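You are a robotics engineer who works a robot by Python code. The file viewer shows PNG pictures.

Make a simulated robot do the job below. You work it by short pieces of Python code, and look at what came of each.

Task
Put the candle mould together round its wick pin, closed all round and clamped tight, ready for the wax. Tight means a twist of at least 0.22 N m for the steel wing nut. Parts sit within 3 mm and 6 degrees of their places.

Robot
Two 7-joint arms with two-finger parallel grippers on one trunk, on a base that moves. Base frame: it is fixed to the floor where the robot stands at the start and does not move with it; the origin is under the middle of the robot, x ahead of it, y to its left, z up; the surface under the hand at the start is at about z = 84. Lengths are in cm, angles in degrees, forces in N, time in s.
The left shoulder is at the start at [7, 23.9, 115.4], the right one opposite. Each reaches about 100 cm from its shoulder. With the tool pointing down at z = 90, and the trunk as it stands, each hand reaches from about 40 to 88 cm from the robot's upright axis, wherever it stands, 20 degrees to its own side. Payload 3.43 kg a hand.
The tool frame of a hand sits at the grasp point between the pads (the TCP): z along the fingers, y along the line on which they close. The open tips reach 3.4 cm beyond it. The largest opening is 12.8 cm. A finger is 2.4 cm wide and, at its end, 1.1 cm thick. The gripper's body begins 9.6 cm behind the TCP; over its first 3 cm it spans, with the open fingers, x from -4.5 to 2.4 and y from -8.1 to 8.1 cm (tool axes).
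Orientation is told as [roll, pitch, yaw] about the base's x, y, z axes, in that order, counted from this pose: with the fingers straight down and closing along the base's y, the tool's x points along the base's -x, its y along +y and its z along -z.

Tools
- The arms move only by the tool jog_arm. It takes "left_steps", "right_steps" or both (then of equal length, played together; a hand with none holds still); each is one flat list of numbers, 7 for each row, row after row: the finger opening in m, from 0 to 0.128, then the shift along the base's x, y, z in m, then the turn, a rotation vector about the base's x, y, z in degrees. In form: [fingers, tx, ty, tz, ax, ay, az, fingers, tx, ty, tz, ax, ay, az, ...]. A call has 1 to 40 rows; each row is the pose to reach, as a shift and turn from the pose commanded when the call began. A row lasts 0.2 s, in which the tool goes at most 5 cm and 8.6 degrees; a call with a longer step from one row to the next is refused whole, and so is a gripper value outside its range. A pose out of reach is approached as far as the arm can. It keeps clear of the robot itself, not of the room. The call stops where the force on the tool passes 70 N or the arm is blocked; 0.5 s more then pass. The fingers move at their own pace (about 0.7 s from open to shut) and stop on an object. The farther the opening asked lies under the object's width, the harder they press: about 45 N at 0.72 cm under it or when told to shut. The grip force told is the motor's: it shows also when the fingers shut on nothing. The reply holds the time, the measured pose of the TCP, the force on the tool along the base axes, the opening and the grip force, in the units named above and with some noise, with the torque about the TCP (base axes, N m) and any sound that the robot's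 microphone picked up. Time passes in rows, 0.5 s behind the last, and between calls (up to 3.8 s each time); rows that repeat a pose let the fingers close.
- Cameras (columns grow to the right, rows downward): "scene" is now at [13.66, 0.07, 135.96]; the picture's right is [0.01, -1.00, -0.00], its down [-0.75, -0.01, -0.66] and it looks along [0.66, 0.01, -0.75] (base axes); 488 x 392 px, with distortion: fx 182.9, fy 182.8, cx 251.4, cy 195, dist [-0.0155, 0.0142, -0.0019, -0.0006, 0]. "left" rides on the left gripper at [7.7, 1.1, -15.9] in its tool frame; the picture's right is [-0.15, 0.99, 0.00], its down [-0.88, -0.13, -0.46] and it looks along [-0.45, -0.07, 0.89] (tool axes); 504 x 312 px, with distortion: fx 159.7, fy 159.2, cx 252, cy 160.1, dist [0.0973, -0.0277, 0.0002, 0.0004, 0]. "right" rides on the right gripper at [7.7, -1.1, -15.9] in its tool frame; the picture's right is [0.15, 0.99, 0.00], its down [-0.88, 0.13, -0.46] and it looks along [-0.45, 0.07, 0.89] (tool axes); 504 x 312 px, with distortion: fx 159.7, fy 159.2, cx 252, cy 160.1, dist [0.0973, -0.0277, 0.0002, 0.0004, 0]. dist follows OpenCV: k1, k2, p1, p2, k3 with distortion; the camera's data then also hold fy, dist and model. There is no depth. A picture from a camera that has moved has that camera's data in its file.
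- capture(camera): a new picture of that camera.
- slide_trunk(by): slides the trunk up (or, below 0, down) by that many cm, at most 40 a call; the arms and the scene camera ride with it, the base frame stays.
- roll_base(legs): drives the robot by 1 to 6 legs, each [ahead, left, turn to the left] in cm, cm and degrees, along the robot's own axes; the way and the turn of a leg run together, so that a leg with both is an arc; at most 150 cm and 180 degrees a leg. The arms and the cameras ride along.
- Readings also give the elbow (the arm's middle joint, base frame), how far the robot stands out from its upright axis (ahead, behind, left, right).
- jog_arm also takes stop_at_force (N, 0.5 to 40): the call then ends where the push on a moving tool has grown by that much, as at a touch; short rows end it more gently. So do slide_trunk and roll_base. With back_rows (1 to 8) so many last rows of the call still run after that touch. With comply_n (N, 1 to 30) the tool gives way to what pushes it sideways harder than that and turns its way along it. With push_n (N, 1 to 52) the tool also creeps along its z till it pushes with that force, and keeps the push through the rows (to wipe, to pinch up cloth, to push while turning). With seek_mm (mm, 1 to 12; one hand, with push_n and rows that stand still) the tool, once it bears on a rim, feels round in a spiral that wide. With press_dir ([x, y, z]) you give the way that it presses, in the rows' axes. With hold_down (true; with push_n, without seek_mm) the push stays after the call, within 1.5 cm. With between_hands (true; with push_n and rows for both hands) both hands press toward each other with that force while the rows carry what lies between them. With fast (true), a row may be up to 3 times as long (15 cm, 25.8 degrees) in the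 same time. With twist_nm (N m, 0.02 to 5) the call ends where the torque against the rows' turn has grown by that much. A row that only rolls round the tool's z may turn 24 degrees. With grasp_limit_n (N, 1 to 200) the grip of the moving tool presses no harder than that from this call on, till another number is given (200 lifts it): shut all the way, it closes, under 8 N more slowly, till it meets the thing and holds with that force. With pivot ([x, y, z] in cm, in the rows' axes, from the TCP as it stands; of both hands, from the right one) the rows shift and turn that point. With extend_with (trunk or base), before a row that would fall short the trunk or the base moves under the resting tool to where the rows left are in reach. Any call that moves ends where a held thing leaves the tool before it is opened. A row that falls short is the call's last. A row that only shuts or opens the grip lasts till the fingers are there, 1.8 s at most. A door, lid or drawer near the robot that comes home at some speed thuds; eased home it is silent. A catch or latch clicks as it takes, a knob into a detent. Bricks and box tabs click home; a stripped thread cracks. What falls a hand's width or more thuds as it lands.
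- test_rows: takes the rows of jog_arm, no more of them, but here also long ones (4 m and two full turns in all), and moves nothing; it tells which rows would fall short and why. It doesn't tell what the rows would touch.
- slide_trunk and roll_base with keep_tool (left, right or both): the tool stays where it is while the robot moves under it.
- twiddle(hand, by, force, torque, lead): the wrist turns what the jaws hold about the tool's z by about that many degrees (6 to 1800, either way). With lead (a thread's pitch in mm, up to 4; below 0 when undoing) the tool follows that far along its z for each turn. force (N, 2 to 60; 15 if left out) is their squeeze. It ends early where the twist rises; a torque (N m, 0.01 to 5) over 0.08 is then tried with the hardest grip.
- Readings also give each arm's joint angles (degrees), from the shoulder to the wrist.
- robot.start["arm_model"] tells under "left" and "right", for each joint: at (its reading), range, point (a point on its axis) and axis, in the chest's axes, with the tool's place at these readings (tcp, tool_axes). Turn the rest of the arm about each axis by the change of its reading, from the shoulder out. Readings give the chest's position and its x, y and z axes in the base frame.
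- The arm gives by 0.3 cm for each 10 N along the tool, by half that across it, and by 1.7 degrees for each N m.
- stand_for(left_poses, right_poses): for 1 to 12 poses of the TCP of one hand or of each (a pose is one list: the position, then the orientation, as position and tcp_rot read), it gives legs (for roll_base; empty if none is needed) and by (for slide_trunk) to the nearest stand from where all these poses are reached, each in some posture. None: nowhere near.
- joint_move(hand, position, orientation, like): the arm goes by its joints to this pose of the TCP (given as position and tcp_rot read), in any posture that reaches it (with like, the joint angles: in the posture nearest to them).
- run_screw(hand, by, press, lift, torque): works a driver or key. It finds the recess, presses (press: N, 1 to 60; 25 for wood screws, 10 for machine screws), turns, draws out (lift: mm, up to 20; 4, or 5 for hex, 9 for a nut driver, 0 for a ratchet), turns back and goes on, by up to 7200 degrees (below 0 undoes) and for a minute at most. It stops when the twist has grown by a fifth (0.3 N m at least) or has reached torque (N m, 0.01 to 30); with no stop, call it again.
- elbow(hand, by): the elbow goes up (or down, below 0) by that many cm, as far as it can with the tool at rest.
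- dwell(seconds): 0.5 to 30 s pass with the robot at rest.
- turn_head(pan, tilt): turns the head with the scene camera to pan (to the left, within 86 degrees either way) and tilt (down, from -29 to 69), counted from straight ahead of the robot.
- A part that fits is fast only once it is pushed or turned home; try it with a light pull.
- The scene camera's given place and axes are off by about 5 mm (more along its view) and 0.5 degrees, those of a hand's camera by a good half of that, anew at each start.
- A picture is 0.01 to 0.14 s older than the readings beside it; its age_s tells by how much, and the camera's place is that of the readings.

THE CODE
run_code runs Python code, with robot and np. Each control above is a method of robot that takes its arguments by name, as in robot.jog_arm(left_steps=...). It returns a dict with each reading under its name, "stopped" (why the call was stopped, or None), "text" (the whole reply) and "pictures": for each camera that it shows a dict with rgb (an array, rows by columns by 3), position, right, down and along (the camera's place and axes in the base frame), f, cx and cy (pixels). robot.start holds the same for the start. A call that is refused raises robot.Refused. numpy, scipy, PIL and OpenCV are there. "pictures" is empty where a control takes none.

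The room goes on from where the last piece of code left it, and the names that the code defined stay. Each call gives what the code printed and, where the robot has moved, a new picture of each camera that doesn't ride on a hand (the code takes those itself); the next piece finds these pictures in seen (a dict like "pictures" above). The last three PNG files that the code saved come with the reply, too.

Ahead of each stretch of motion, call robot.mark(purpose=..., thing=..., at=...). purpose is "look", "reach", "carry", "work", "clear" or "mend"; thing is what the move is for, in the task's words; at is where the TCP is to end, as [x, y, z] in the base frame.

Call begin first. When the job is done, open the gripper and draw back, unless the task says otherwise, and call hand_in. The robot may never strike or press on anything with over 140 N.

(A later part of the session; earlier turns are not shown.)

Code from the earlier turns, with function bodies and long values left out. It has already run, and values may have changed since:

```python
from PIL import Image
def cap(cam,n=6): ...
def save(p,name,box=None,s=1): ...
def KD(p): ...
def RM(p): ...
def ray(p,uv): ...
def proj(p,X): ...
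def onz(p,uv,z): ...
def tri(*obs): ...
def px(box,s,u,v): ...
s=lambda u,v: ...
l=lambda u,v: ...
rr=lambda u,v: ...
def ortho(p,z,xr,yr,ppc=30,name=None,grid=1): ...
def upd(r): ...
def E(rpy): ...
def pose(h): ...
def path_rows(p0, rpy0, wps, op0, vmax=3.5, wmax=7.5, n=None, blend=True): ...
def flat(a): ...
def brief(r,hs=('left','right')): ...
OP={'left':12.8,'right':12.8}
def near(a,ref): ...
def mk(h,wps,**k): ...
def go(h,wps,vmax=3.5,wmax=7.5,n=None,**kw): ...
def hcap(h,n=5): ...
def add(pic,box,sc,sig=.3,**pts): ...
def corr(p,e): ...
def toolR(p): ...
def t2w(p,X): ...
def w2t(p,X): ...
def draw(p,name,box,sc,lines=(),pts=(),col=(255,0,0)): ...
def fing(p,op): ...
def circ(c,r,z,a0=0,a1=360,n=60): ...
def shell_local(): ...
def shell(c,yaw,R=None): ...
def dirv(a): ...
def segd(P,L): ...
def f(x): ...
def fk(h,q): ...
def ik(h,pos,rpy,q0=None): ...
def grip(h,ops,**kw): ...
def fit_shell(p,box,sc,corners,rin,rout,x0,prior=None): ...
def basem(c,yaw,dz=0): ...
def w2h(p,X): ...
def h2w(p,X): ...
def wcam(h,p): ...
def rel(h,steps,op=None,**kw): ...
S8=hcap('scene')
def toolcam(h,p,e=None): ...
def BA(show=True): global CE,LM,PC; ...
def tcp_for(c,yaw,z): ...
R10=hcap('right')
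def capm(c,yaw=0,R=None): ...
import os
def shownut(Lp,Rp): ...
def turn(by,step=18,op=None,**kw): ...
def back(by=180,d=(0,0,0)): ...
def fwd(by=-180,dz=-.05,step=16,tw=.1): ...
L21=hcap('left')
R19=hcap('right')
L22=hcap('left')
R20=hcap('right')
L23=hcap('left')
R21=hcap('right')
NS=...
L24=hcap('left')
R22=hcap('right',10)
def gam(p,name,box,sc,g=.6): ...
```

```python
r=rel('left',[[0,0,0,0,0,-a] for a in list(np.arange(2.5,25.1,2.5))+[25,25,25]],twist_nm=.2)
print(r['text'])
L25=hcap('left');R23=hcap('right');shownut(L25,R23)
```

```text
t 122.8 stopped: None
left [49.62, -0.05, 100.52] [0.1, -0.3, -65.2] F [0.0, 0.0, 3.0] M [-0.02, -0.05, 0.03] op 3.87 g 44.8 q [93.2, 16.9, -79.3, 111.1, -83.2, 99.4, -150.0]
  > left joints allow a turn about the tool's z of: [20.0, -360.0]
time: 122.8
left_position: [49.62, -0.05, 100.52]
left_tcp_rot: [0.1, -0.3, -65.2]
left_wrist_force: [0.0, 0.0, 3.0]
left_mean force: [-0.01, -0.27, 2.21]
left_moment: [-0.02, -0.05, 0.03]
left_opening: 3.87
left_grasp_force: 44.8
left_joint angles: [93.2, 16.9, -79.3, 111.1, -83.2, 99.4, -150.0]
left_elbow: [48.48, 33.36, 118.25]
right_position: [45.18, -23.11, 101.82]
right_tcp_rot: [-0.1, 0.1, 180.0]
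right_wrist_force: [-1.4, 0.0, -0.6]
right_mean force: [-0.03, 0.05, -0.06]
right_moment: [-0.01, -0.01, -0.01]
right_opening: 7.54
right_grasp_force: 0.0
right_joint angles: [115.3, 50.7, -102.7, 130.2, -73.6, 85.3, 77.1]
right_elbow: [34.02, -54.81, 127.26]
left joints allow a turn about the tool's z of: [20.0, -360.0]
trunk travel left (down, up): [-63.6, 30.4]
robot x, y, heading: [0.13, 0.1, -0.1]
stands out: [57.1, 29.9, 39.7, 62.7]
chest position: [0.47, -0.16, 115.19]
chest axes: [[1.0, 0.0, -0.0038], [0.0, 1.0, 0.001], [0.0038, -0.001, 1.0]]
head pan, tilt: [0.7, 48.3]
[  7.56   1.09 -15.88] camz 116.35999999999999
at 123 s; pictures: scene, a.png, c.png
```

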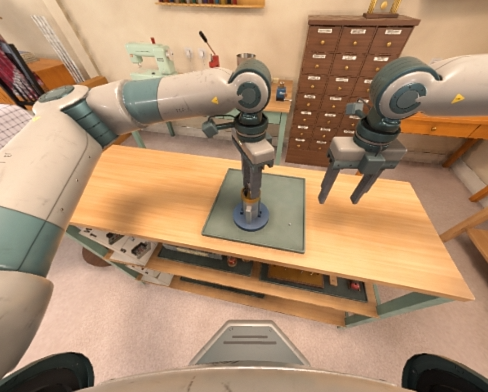

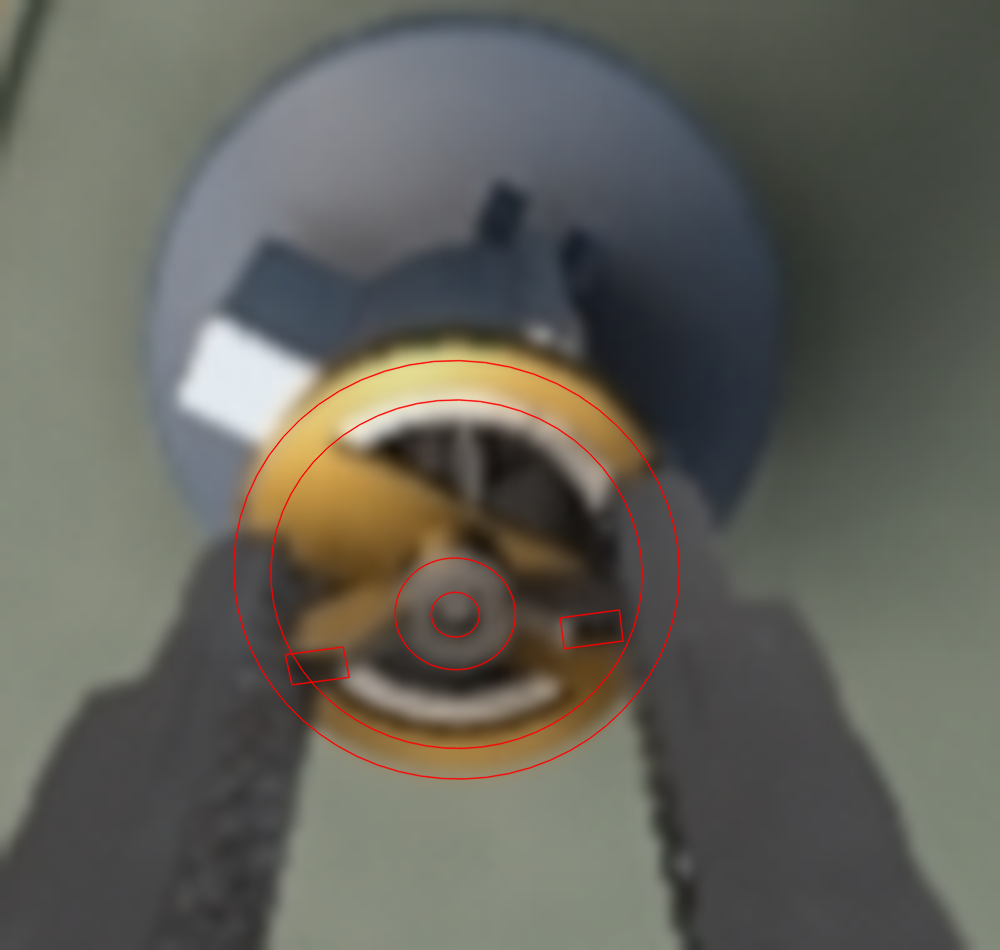

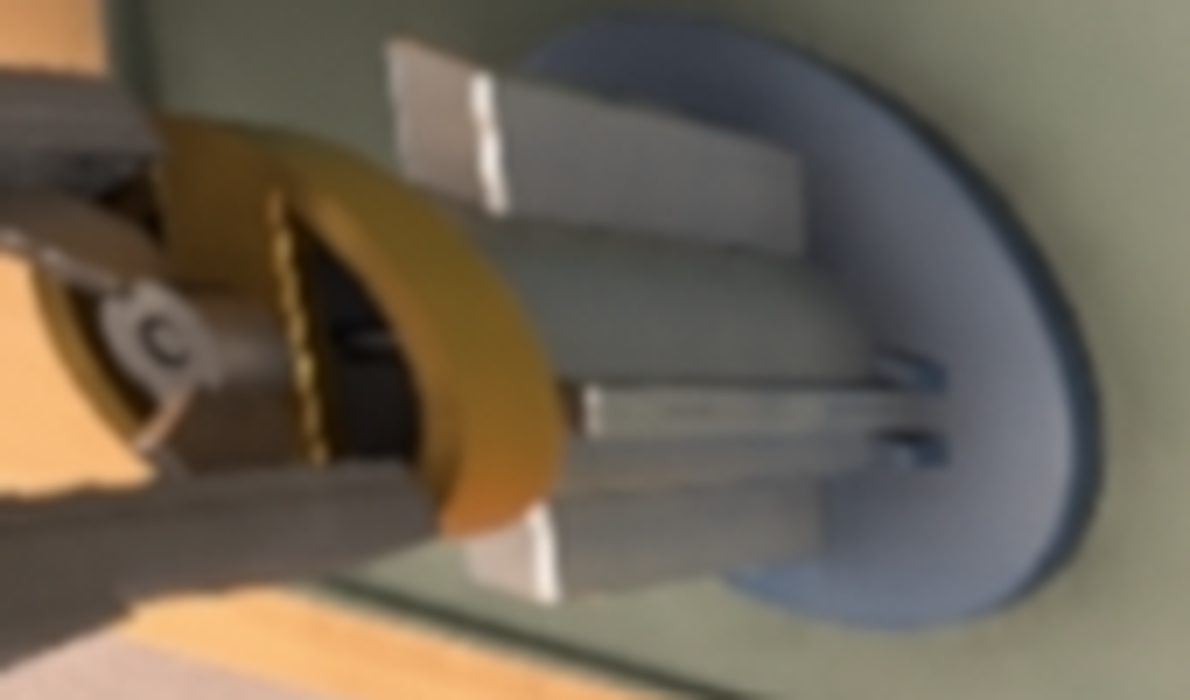

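```python
r=back(180,(0,0,.04))
r=fwd(step=6,dz=-.04,tw=.13);NS+=1
L26=hcap('left');R24=hcap('right');shownut(L26,R24)
```

```text
t 125.9 stopped: None
left [49.66, -0.09, 100.5] [-0.1, -0.5, 115.0] F [0.0, 0.6, 0.5] M [-0.03, 0.02, -0.02] op 5.25 g 0.1 q [100.3, 17.2, -88.4, 110.8, -79.3, 91.3, 28.8]
  > left joints allow a turn about the tool's z of: [200.0, -180.0]
t 133.1 stopped: None
left [49.44, -0.19, 100.51] [0.0, -0.2, -65.2] F [-0.6, 2.4, 0.1] M [-0.04, -0.06, 0.05] op 3.88 g 44.7 q [92.7, 16.8, -79.2, 111.3, -83.6, 99.7, -150.0]
  > left joints allow a turn about the tool's z of: [20.0, -360.0]
[  7.56   1.3  -15.9 ] camz 116.38
at 133 s; pictures: scene, a.png, c.png
```

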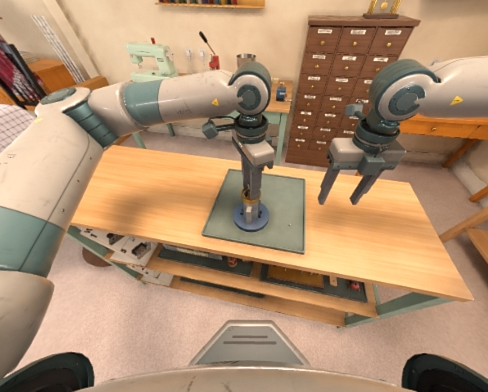

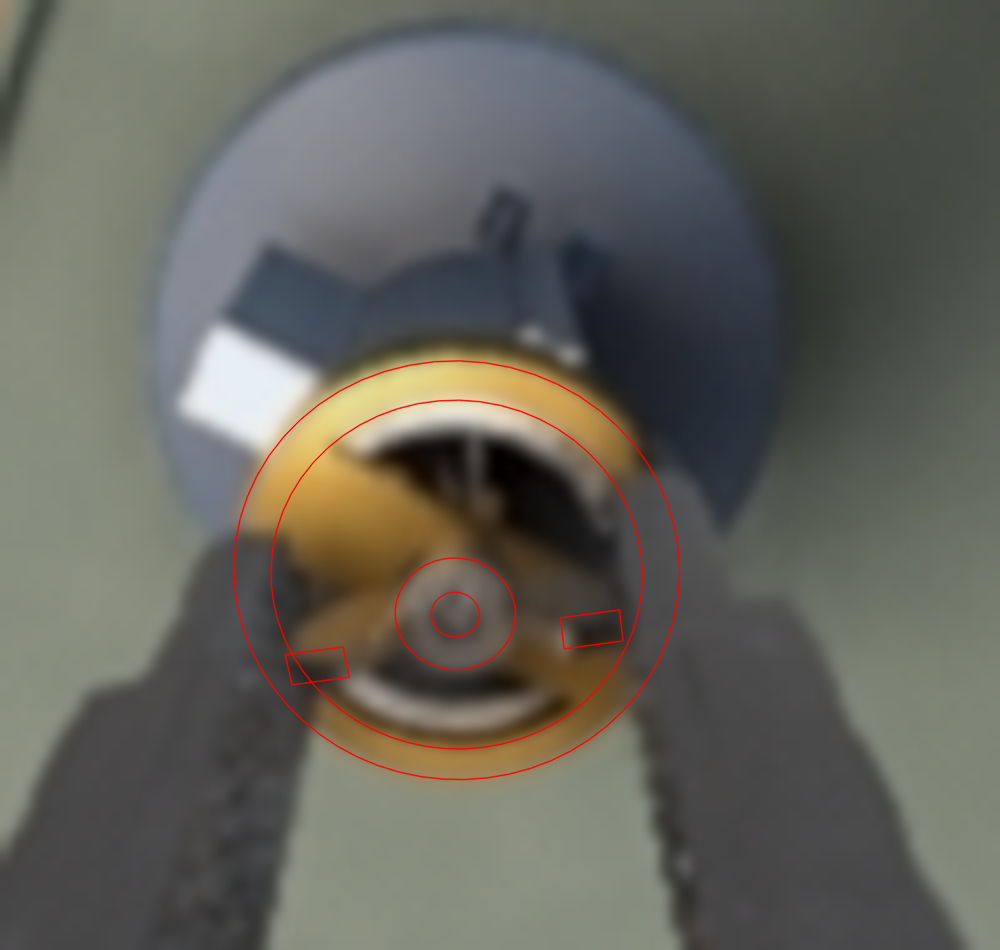

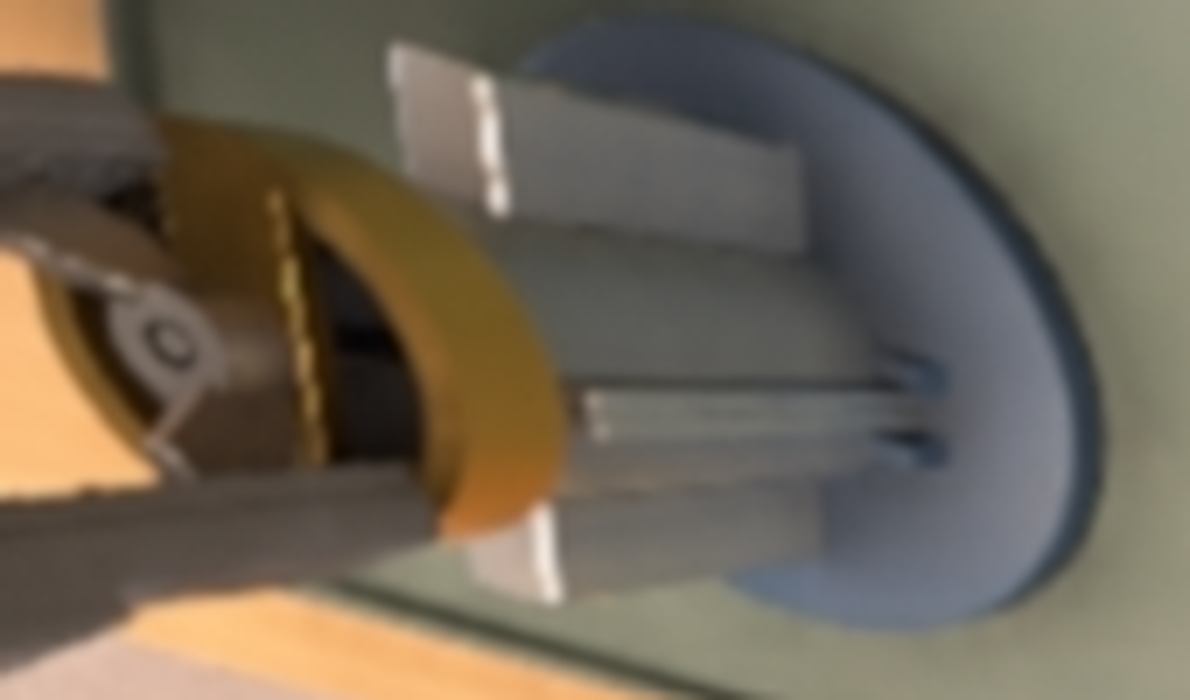

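```python
r=back(180,(0,.03,0))
r=fwd(step=6,dz=-.04,tw=.13);NS+=1
L27=hcap('left');R25=hcap('right');shownut(L27,R25)
```

```text
t 136.1 stopped: None
left [49.47, -0.23, 100.52] [0.1, -0.3, 115.1] F [0.4, 0.5, -0.1] M [-0.02, 0.0, 0.01] op 5.37 g 0.1 q [100.4, 17.4, -88.4, 110.8, -79.0, 91.1, 28.8]
  > left joints allow a turn about the tool's z of: [200.0, -180.0]
t 141.1 stopped: stopped in row 16 (left hand): the torque grew by the amount asked; the commanded pose is now the measured one
left [49.47, -0.24, 100.51] [-0.1, -0.4, 31.9] F [1.5, 0.9, -0.1] M [-0.06, -0.07, -0.08] op 3.84 g 45.4 q [96.3, 17.2, -83.4, 111.3, -81.8, 95.7, -53.3]
  > left joints allow a turn about the tool's z of: [120.0, -230.0]
  > stopped in row 16 (left hand): the torque grew by the amount asked; the commanded pose is now the measured one
[  7.57   1.1  -15.83] camz 116.28
at 141 s; pictures: scene, a.png, c.png
```

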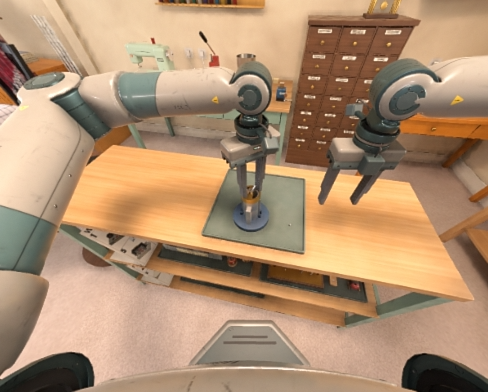

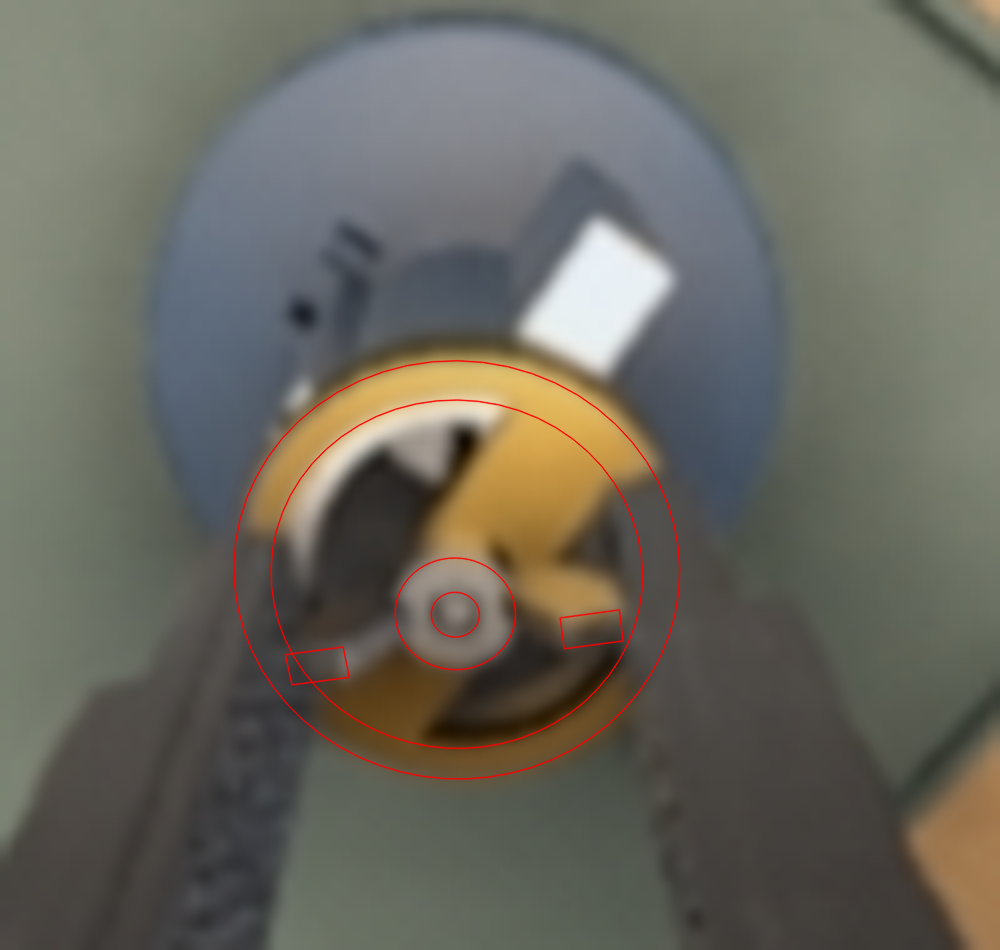

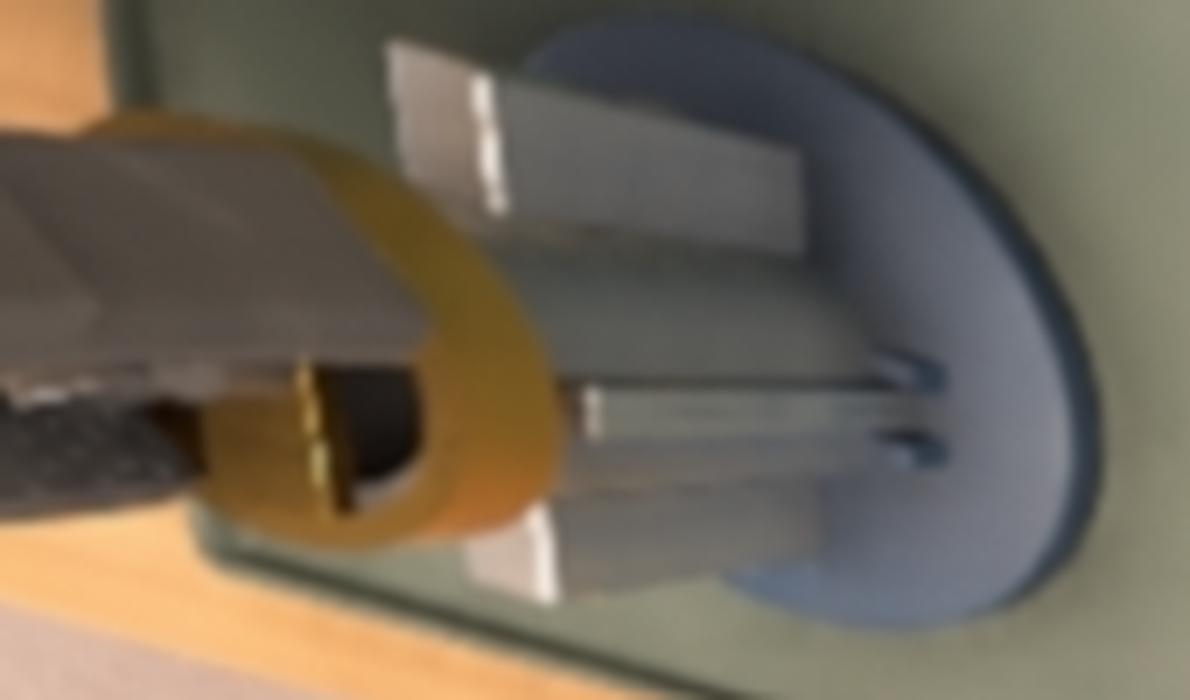

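```python
r=rel('left',[[0,0,0,0,0,-a] for a in [1.5,3,4.5,6,6,6]],twist_nm=.5)
L28=hcap('left');R26=hcap('right');shownut(L28,R26)
```

```text
t 142.4 stopped: None
left [49.47, -0.24, 100.51] [-0.1, -0.3, 26.6] F [-0.6, -0.7, 0.2] M [-0.06, -0.03, 0.14] op 3.84 g 44.9 q [96.0, 17.2, -83.1, 111.3, -82.0, 96.0, -58.6]
  > left joints allow a turn about the tool's z of: [110.0, -270.0]
[  7.57   1.23 -15.86] camz 116.33
at 142 s; pictures: scene, a.png, c.png
```

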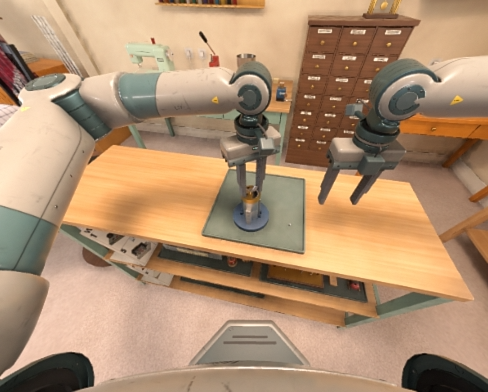

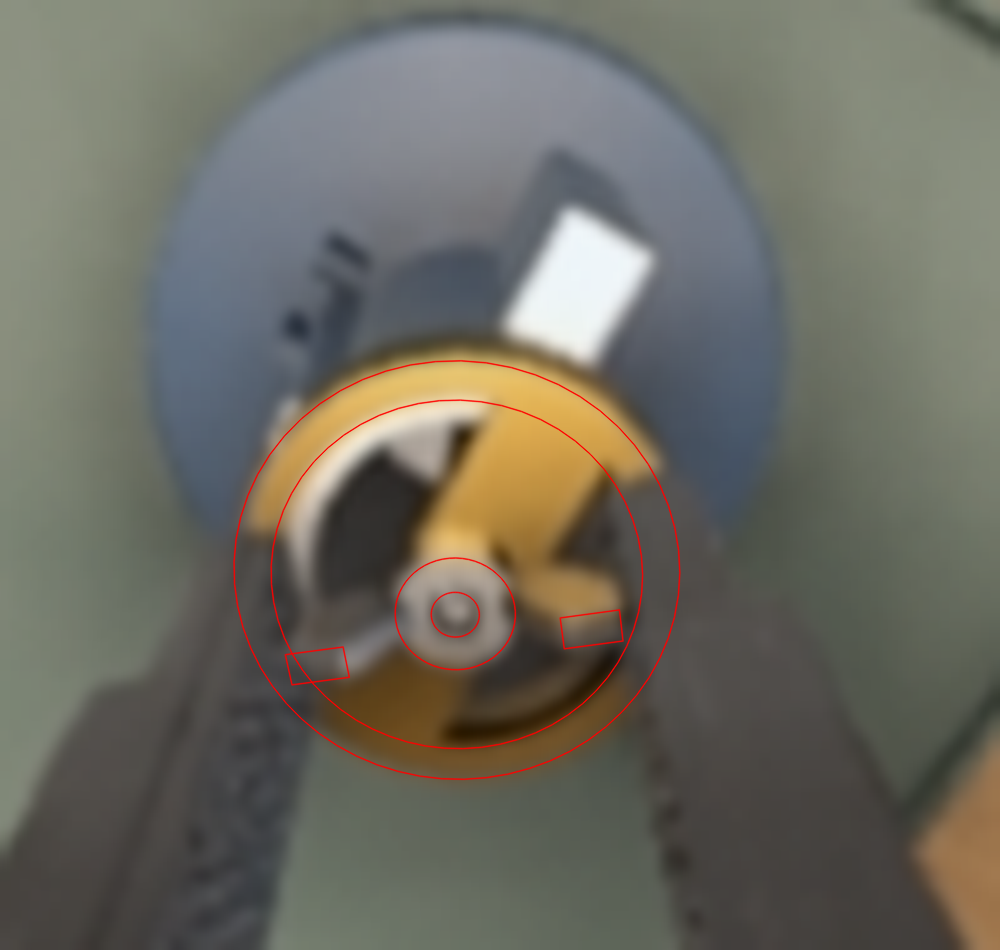

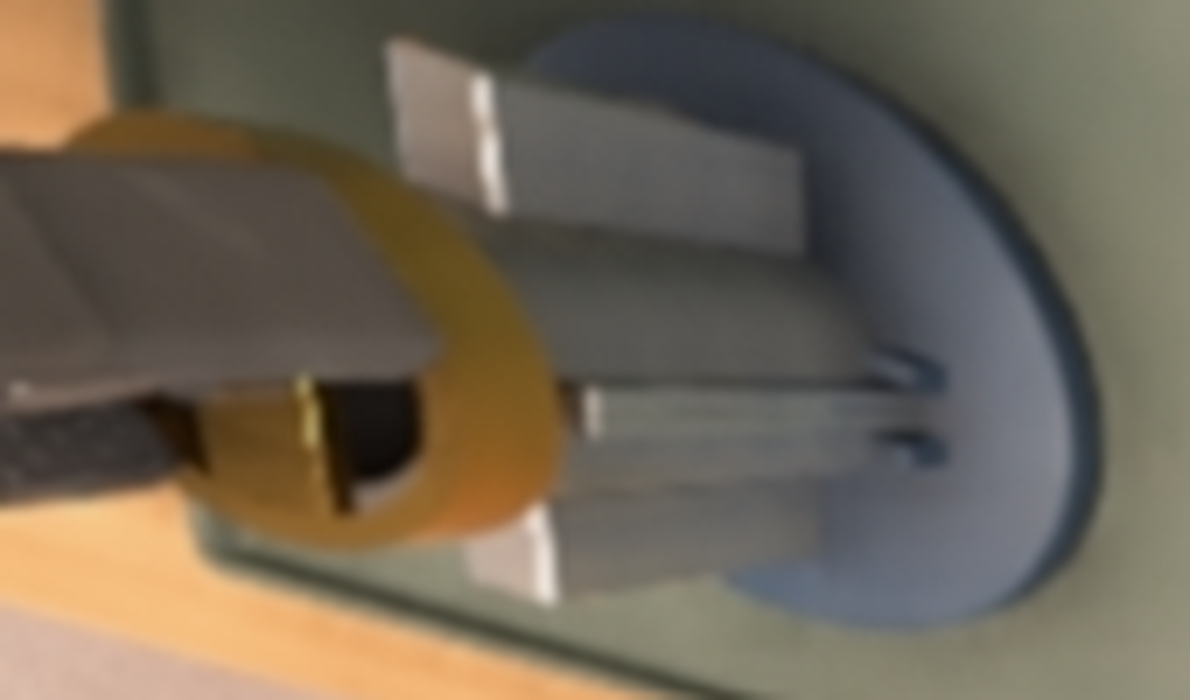

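```python
r=rel('left',[[0,0,0,0,0,-a] for a in [2,4.5,7,9.5,12,14,15]],twist_nm=.3)
L29=hcap('left');R27=hcap('right');shownut(L29,R27)
```

```text
t 144.2 stopped: None
left [49.47, -0.23, 100.51] [-0.1, -0.3, 11.8] F [0.0, -2.7, -1.0] M [0.01, -0.06, 0.21] op 3.84 g 45.1 q [95.3, 17.2, -82.2, 111.4, -82.4, 96.8, -73.2]
  > left joints allow a turn about the tool's z of: [90.0, -250.0]
[  7.58   1.21 -15.81] camz 116.28
at 144 s; pictures: scene, a.png, c.png
```

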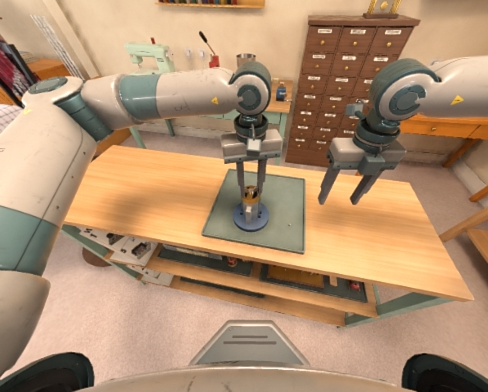

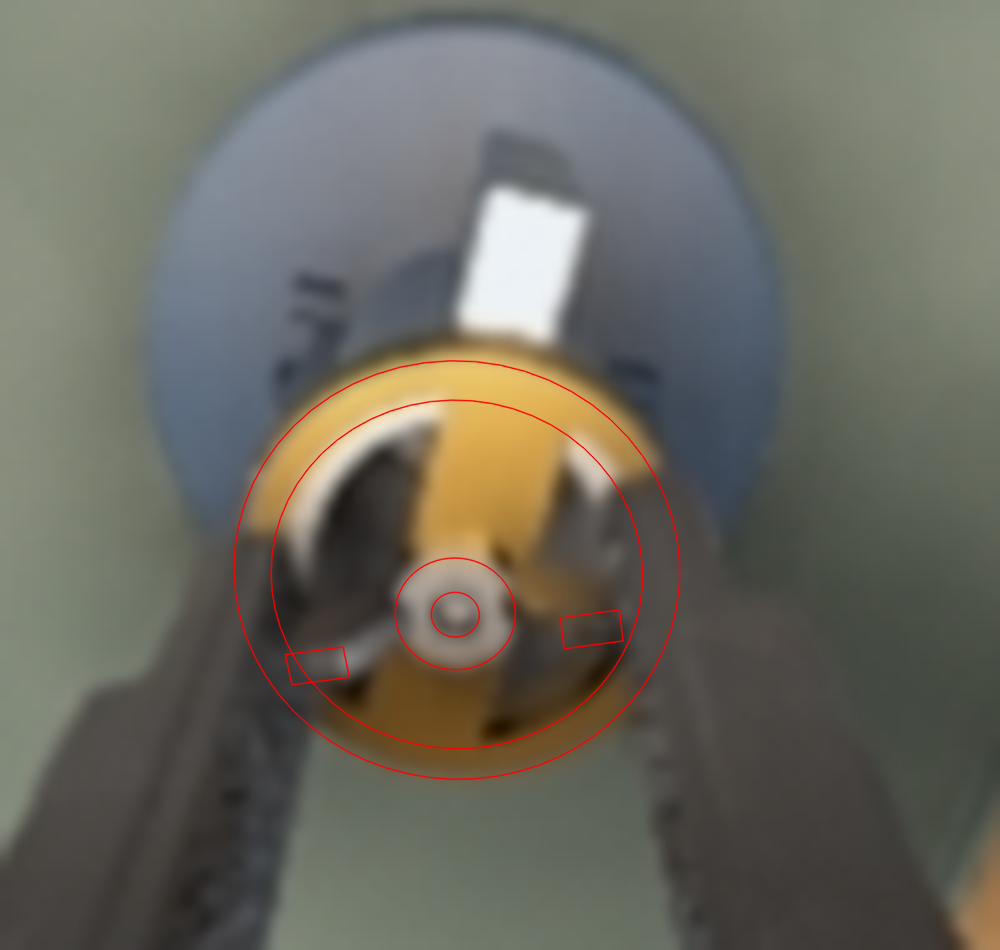

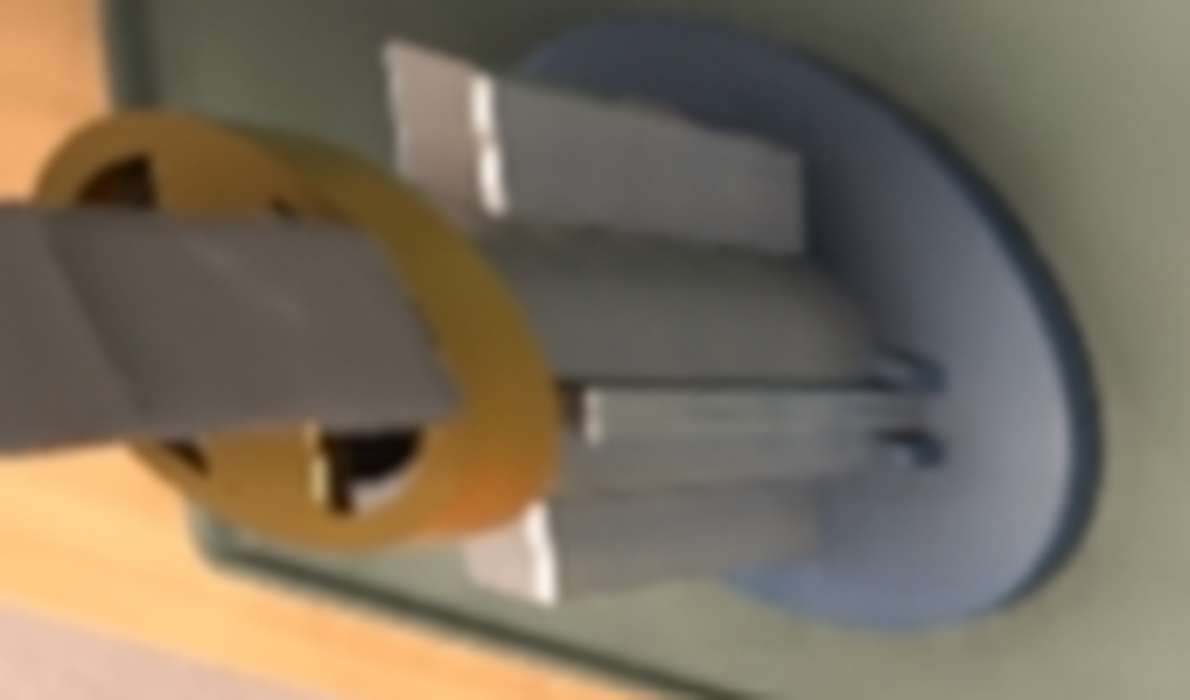

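```python
r=rel('left',[[0,0,0,0,0,-a] for a in [2,5,8,11,14,17,20,22.5,24]],twist_nm=.25)
r=upd(robot.dwell(seconds=.5));brief(r,['left']);print([ (k,v) for k,v in r.items() if 'mean' in k])
L30=hcap('left');R28=hcap('right');shownut(L30,R28)
```

```text
t 147.1 stopped: None
left [49.48, -0.24, 100.5] [-0.2, -0.2, -11.7] F [-1.3, 1.6, 0.1] M [0.01, -0.04, 0.42] op 3.84 g 45.3 q [94.2, 17.0, -80.8, 111.2, -82.9, 98.0, -96.8]
  > left joints allow a turn about the tool's z of: [70.0, -310.0]
t 147.6 stopped: None
left [49.65, -0.17, 100.56] [-0.2, -0.1, -12.1] F [-0.1, 2.2, 0.2] M [-0.05, 0.05, 0.25] op 3.84 g 44.3 q [94.1, 17.0, -80.8, 111.2, -82.8, 98.0, -97.3]
[('left_mean force', [-0.1, 2.36, 0.68]), ('right_mean force', [0.07, 0.0, 0.16])]
[  7.78   1.07 -15.77] camz 116.30999999999999
at 148 s; pictures: scene, a.png, c.png
```

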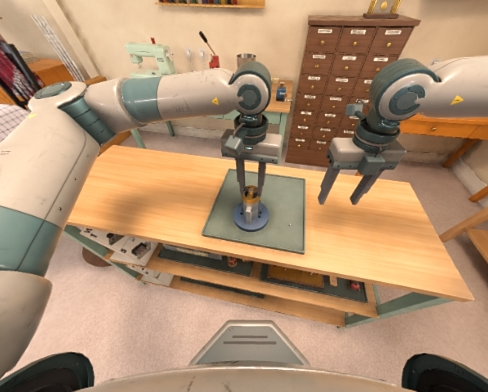

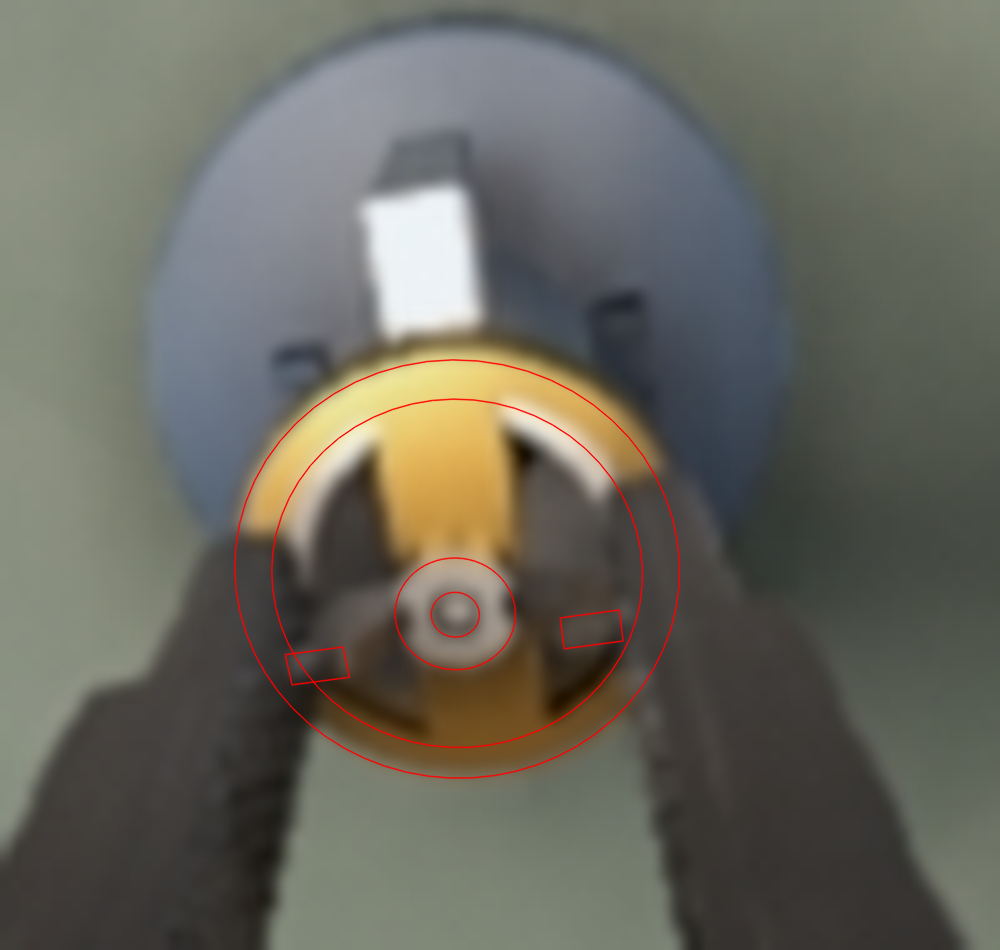

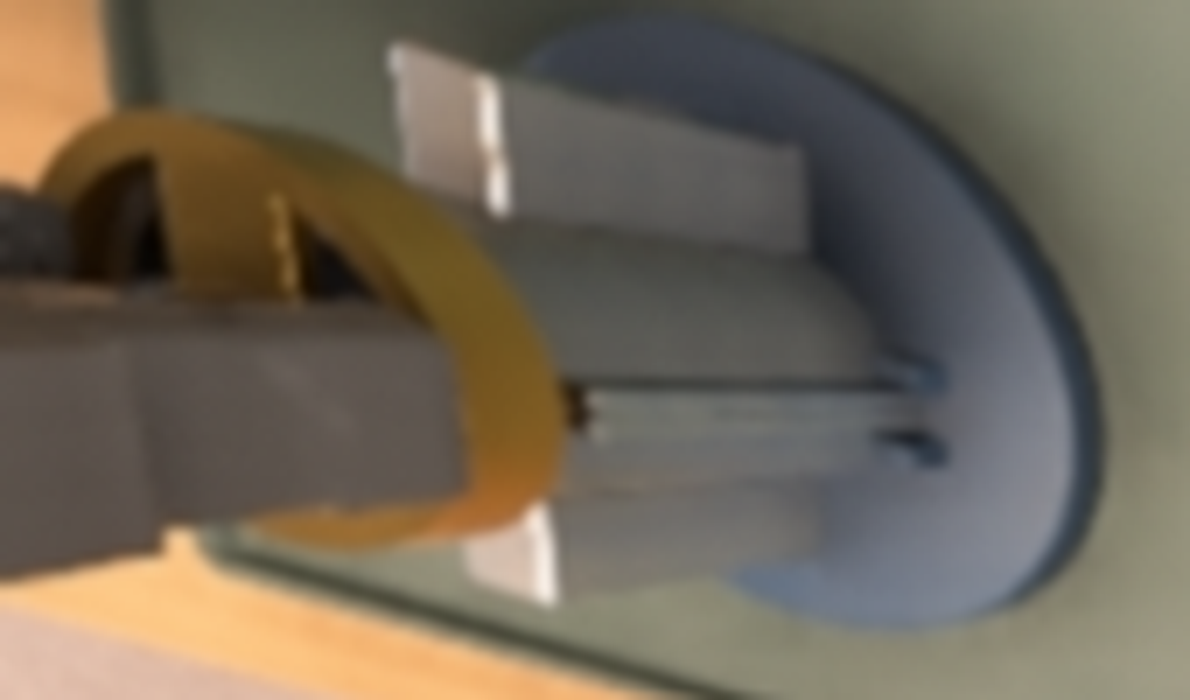

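```python
robot.mark(purpose='clear',thing='steel wing nut',at=[52,19,108])
p0,o0=pose('left');OP['left']=5.8
rows=mk('left',[(p0+[0,0,5],[0,0,-12],6.5),([52,19,108],[0,0,-5],8)],vmax=2.5)
rows=np.vstack([[.058,0,0,0,0,0,0],rows])
r=upd(robot.jog_arm(left_steps=flat(rows)));OP['left']=8;brief(r)
L31=hcap('left');R29=hcap('right');S31=hcap('scene')
save(L31,'a.png',(50,70,210,190),8);save(R29,'b.png',(0,15,170,120),7);save(S31,'c.png',(200,160,310,260),10)
```

```text
t 151.6 stopped: None
left [51.81, 18.95, 107.85] [-0.1, -0.3, -5.6] F [-0.5, -0.4, -0.4] M [-0.01, -0.01, 0.01] op 7.96 g 0.0 q [103.8, 41.7, -81.4, 114.6, -73.4, 101.3, -110.3]
right [45.22, -23.01, 101.85] [0.0, 0.1, 180.0] F [0.8, 0.4, 0.4] M [0.0, 0.01, 0.01] op 7.54 g 0.0 q [115.2, 50.7, -102.8, 130.3, -73.8, 85.2, 77.2]
  > left joints allow a turn about the tool's z of: [60.0, -310.0]
at 152 s; pictures: scene, a.png, b.png, c.png
```

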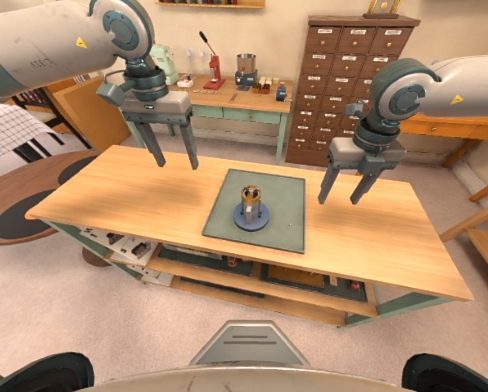

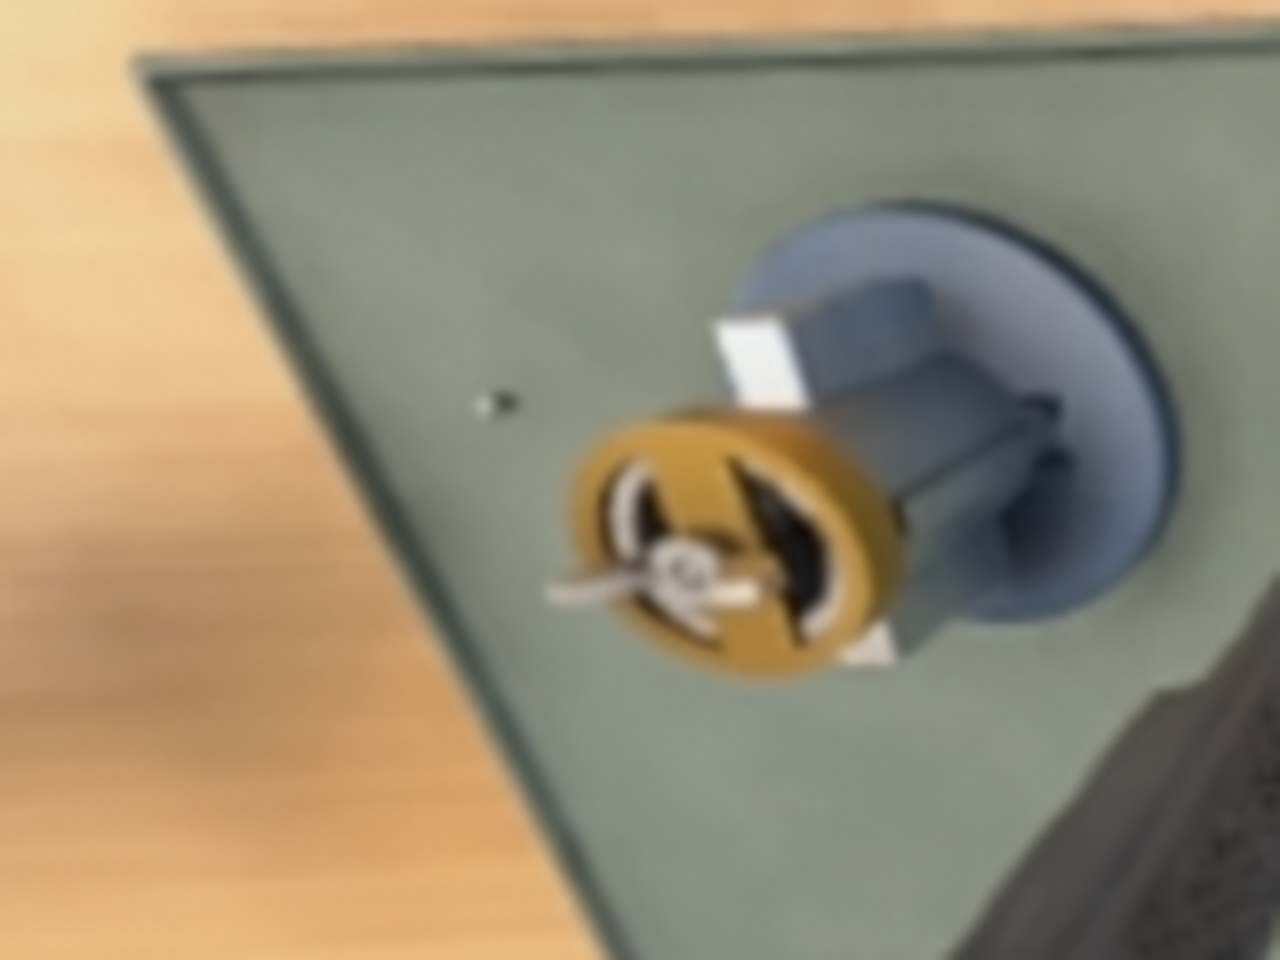

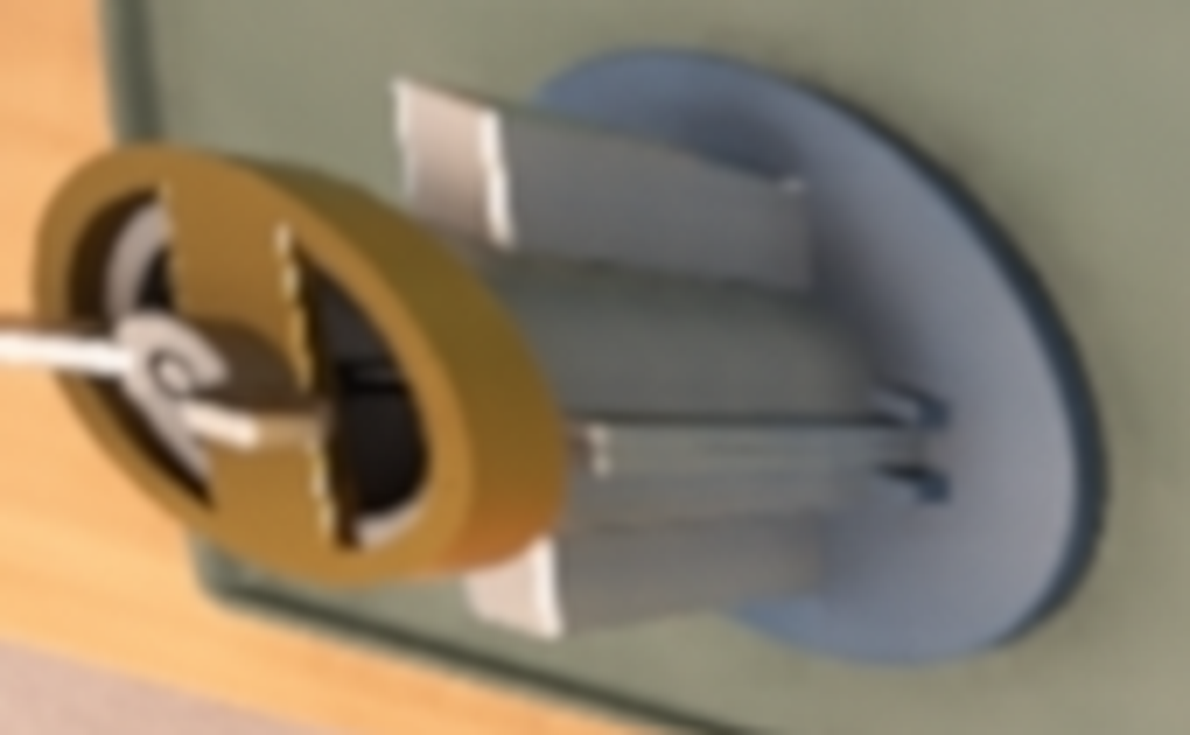

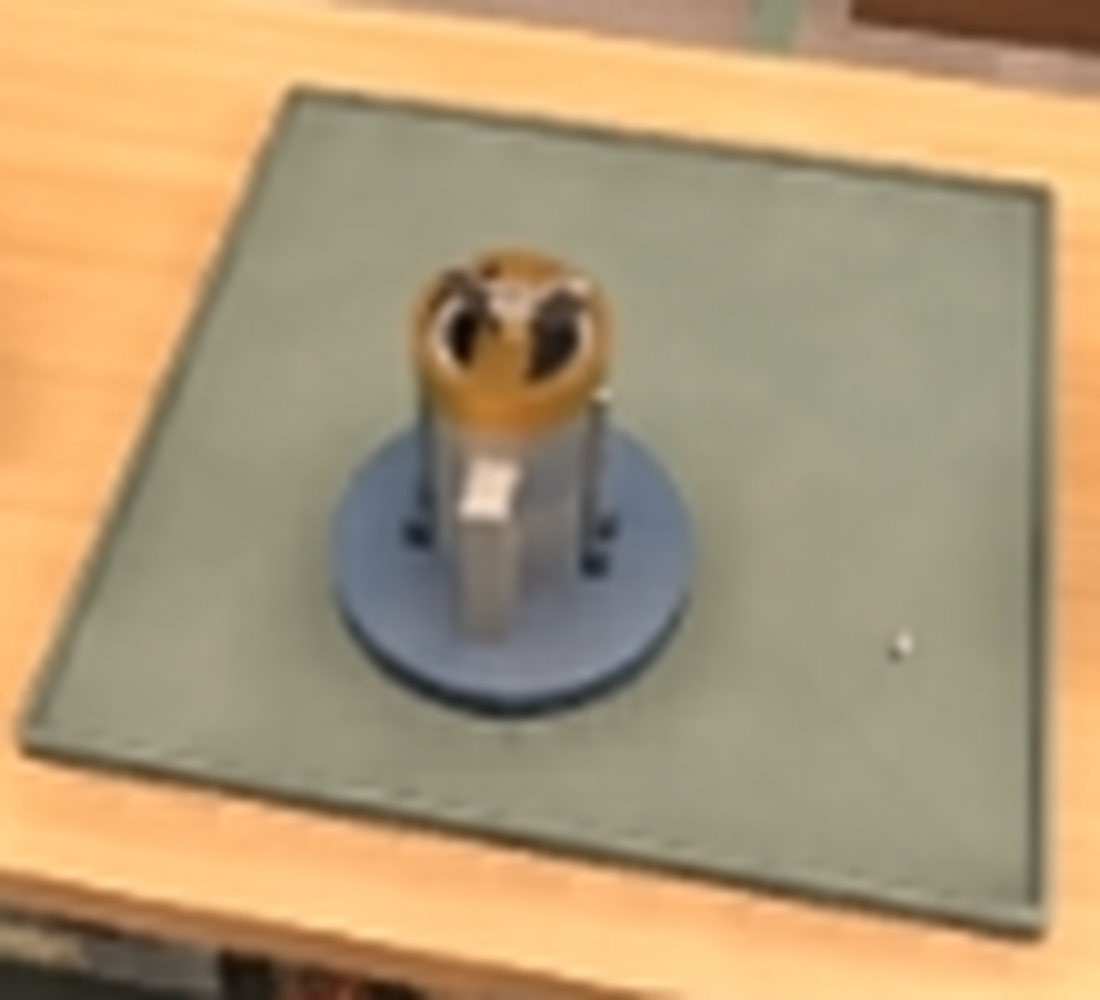

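```python
ims=[]
for p in[PC['R4'],corr(R10,CE['R']),PC['L2'],PC['L8'],corr(R29,CE['R'])]:
    u,v=np.round(proj(p,LM['peg'])).astype(int)
    ims.append(np.array(Image.fromarray(p['rgb']).crop((u-10,v-10,u+10,v+10)).resize((300,300),Image.LANCZOS)))
Image.fromarray(np.hstack(ims)).save('a.png')
gam(S8,'b.png',(225,178,280,238),16,.8)
gam(R10,'c.png',(60,0,260,150),6,.7)
```

```text
at 152 s; pictures: a.png, b.png, c.png
```

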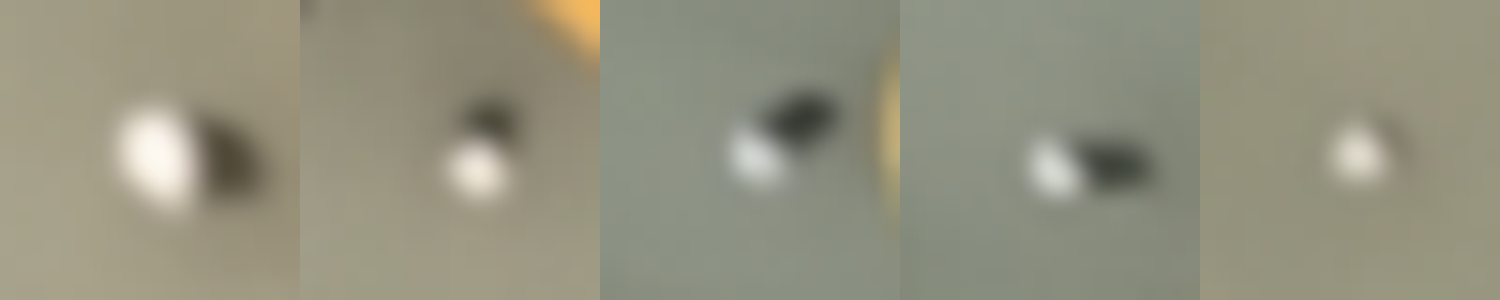

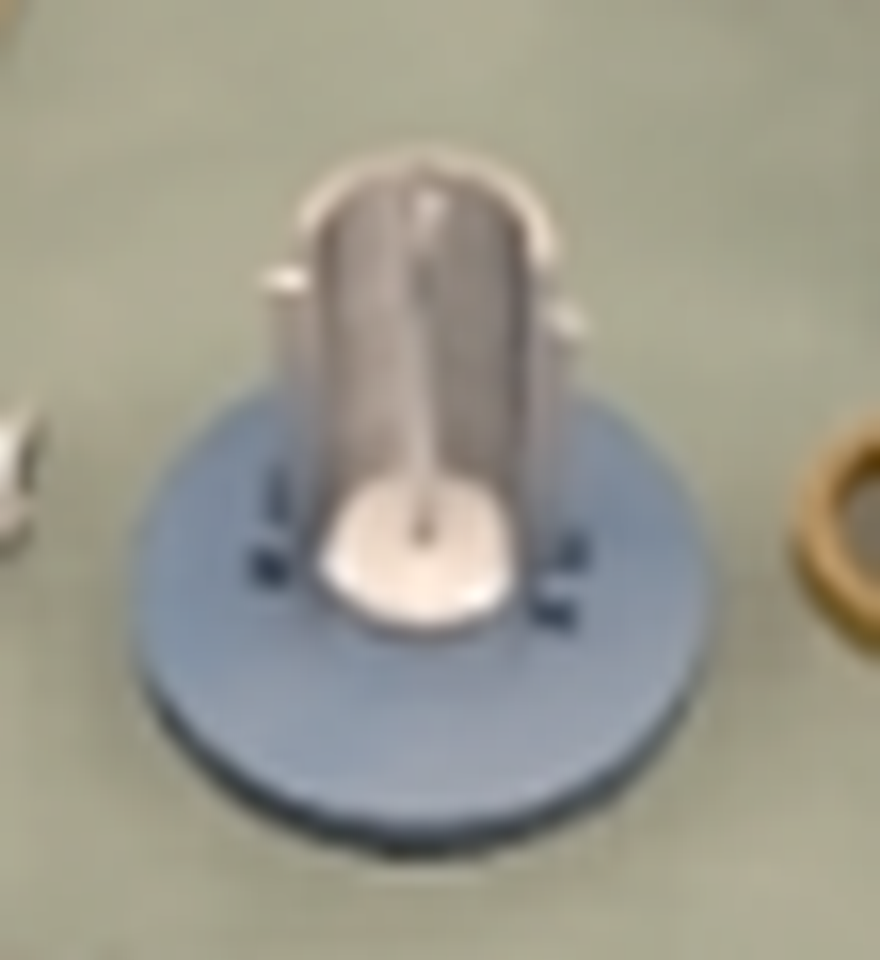

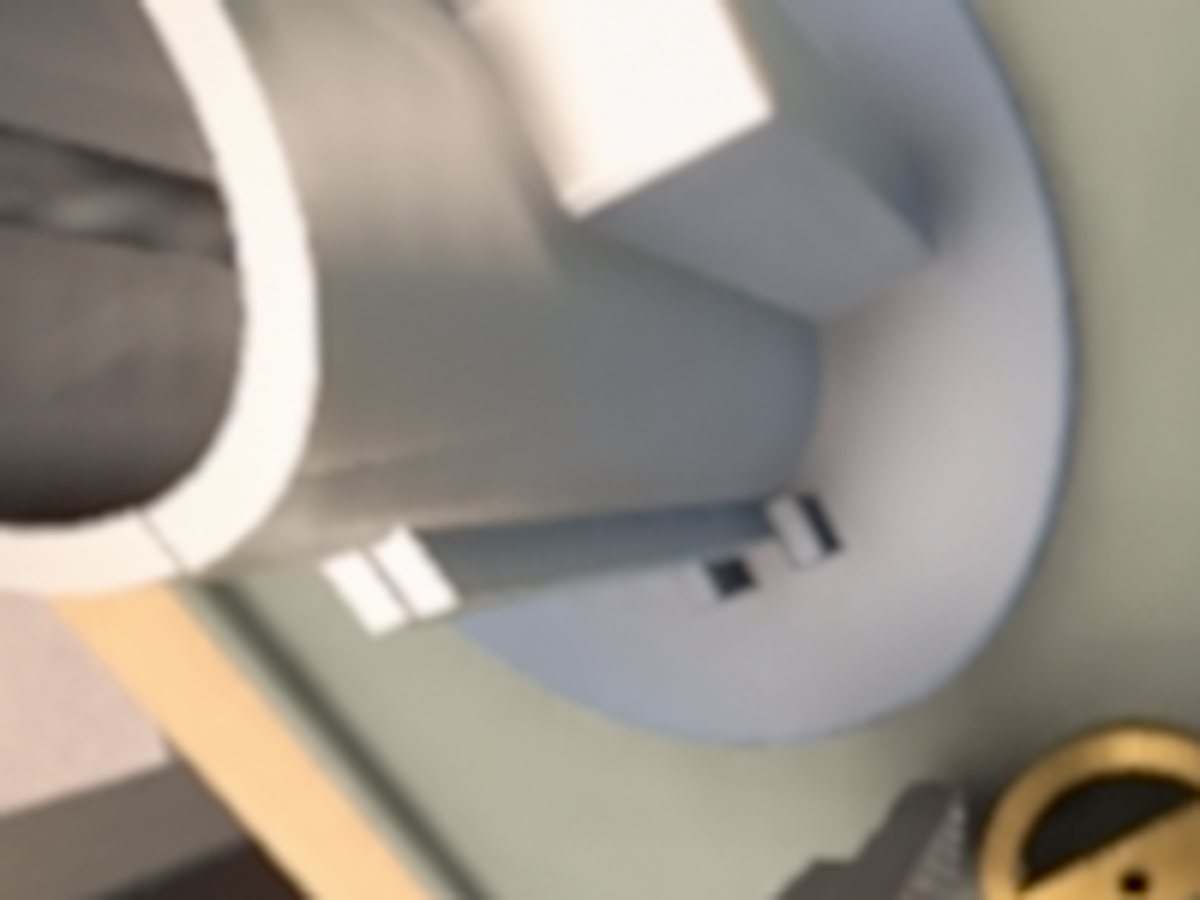

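Request:
hand_in()

```text
Handed in.
```

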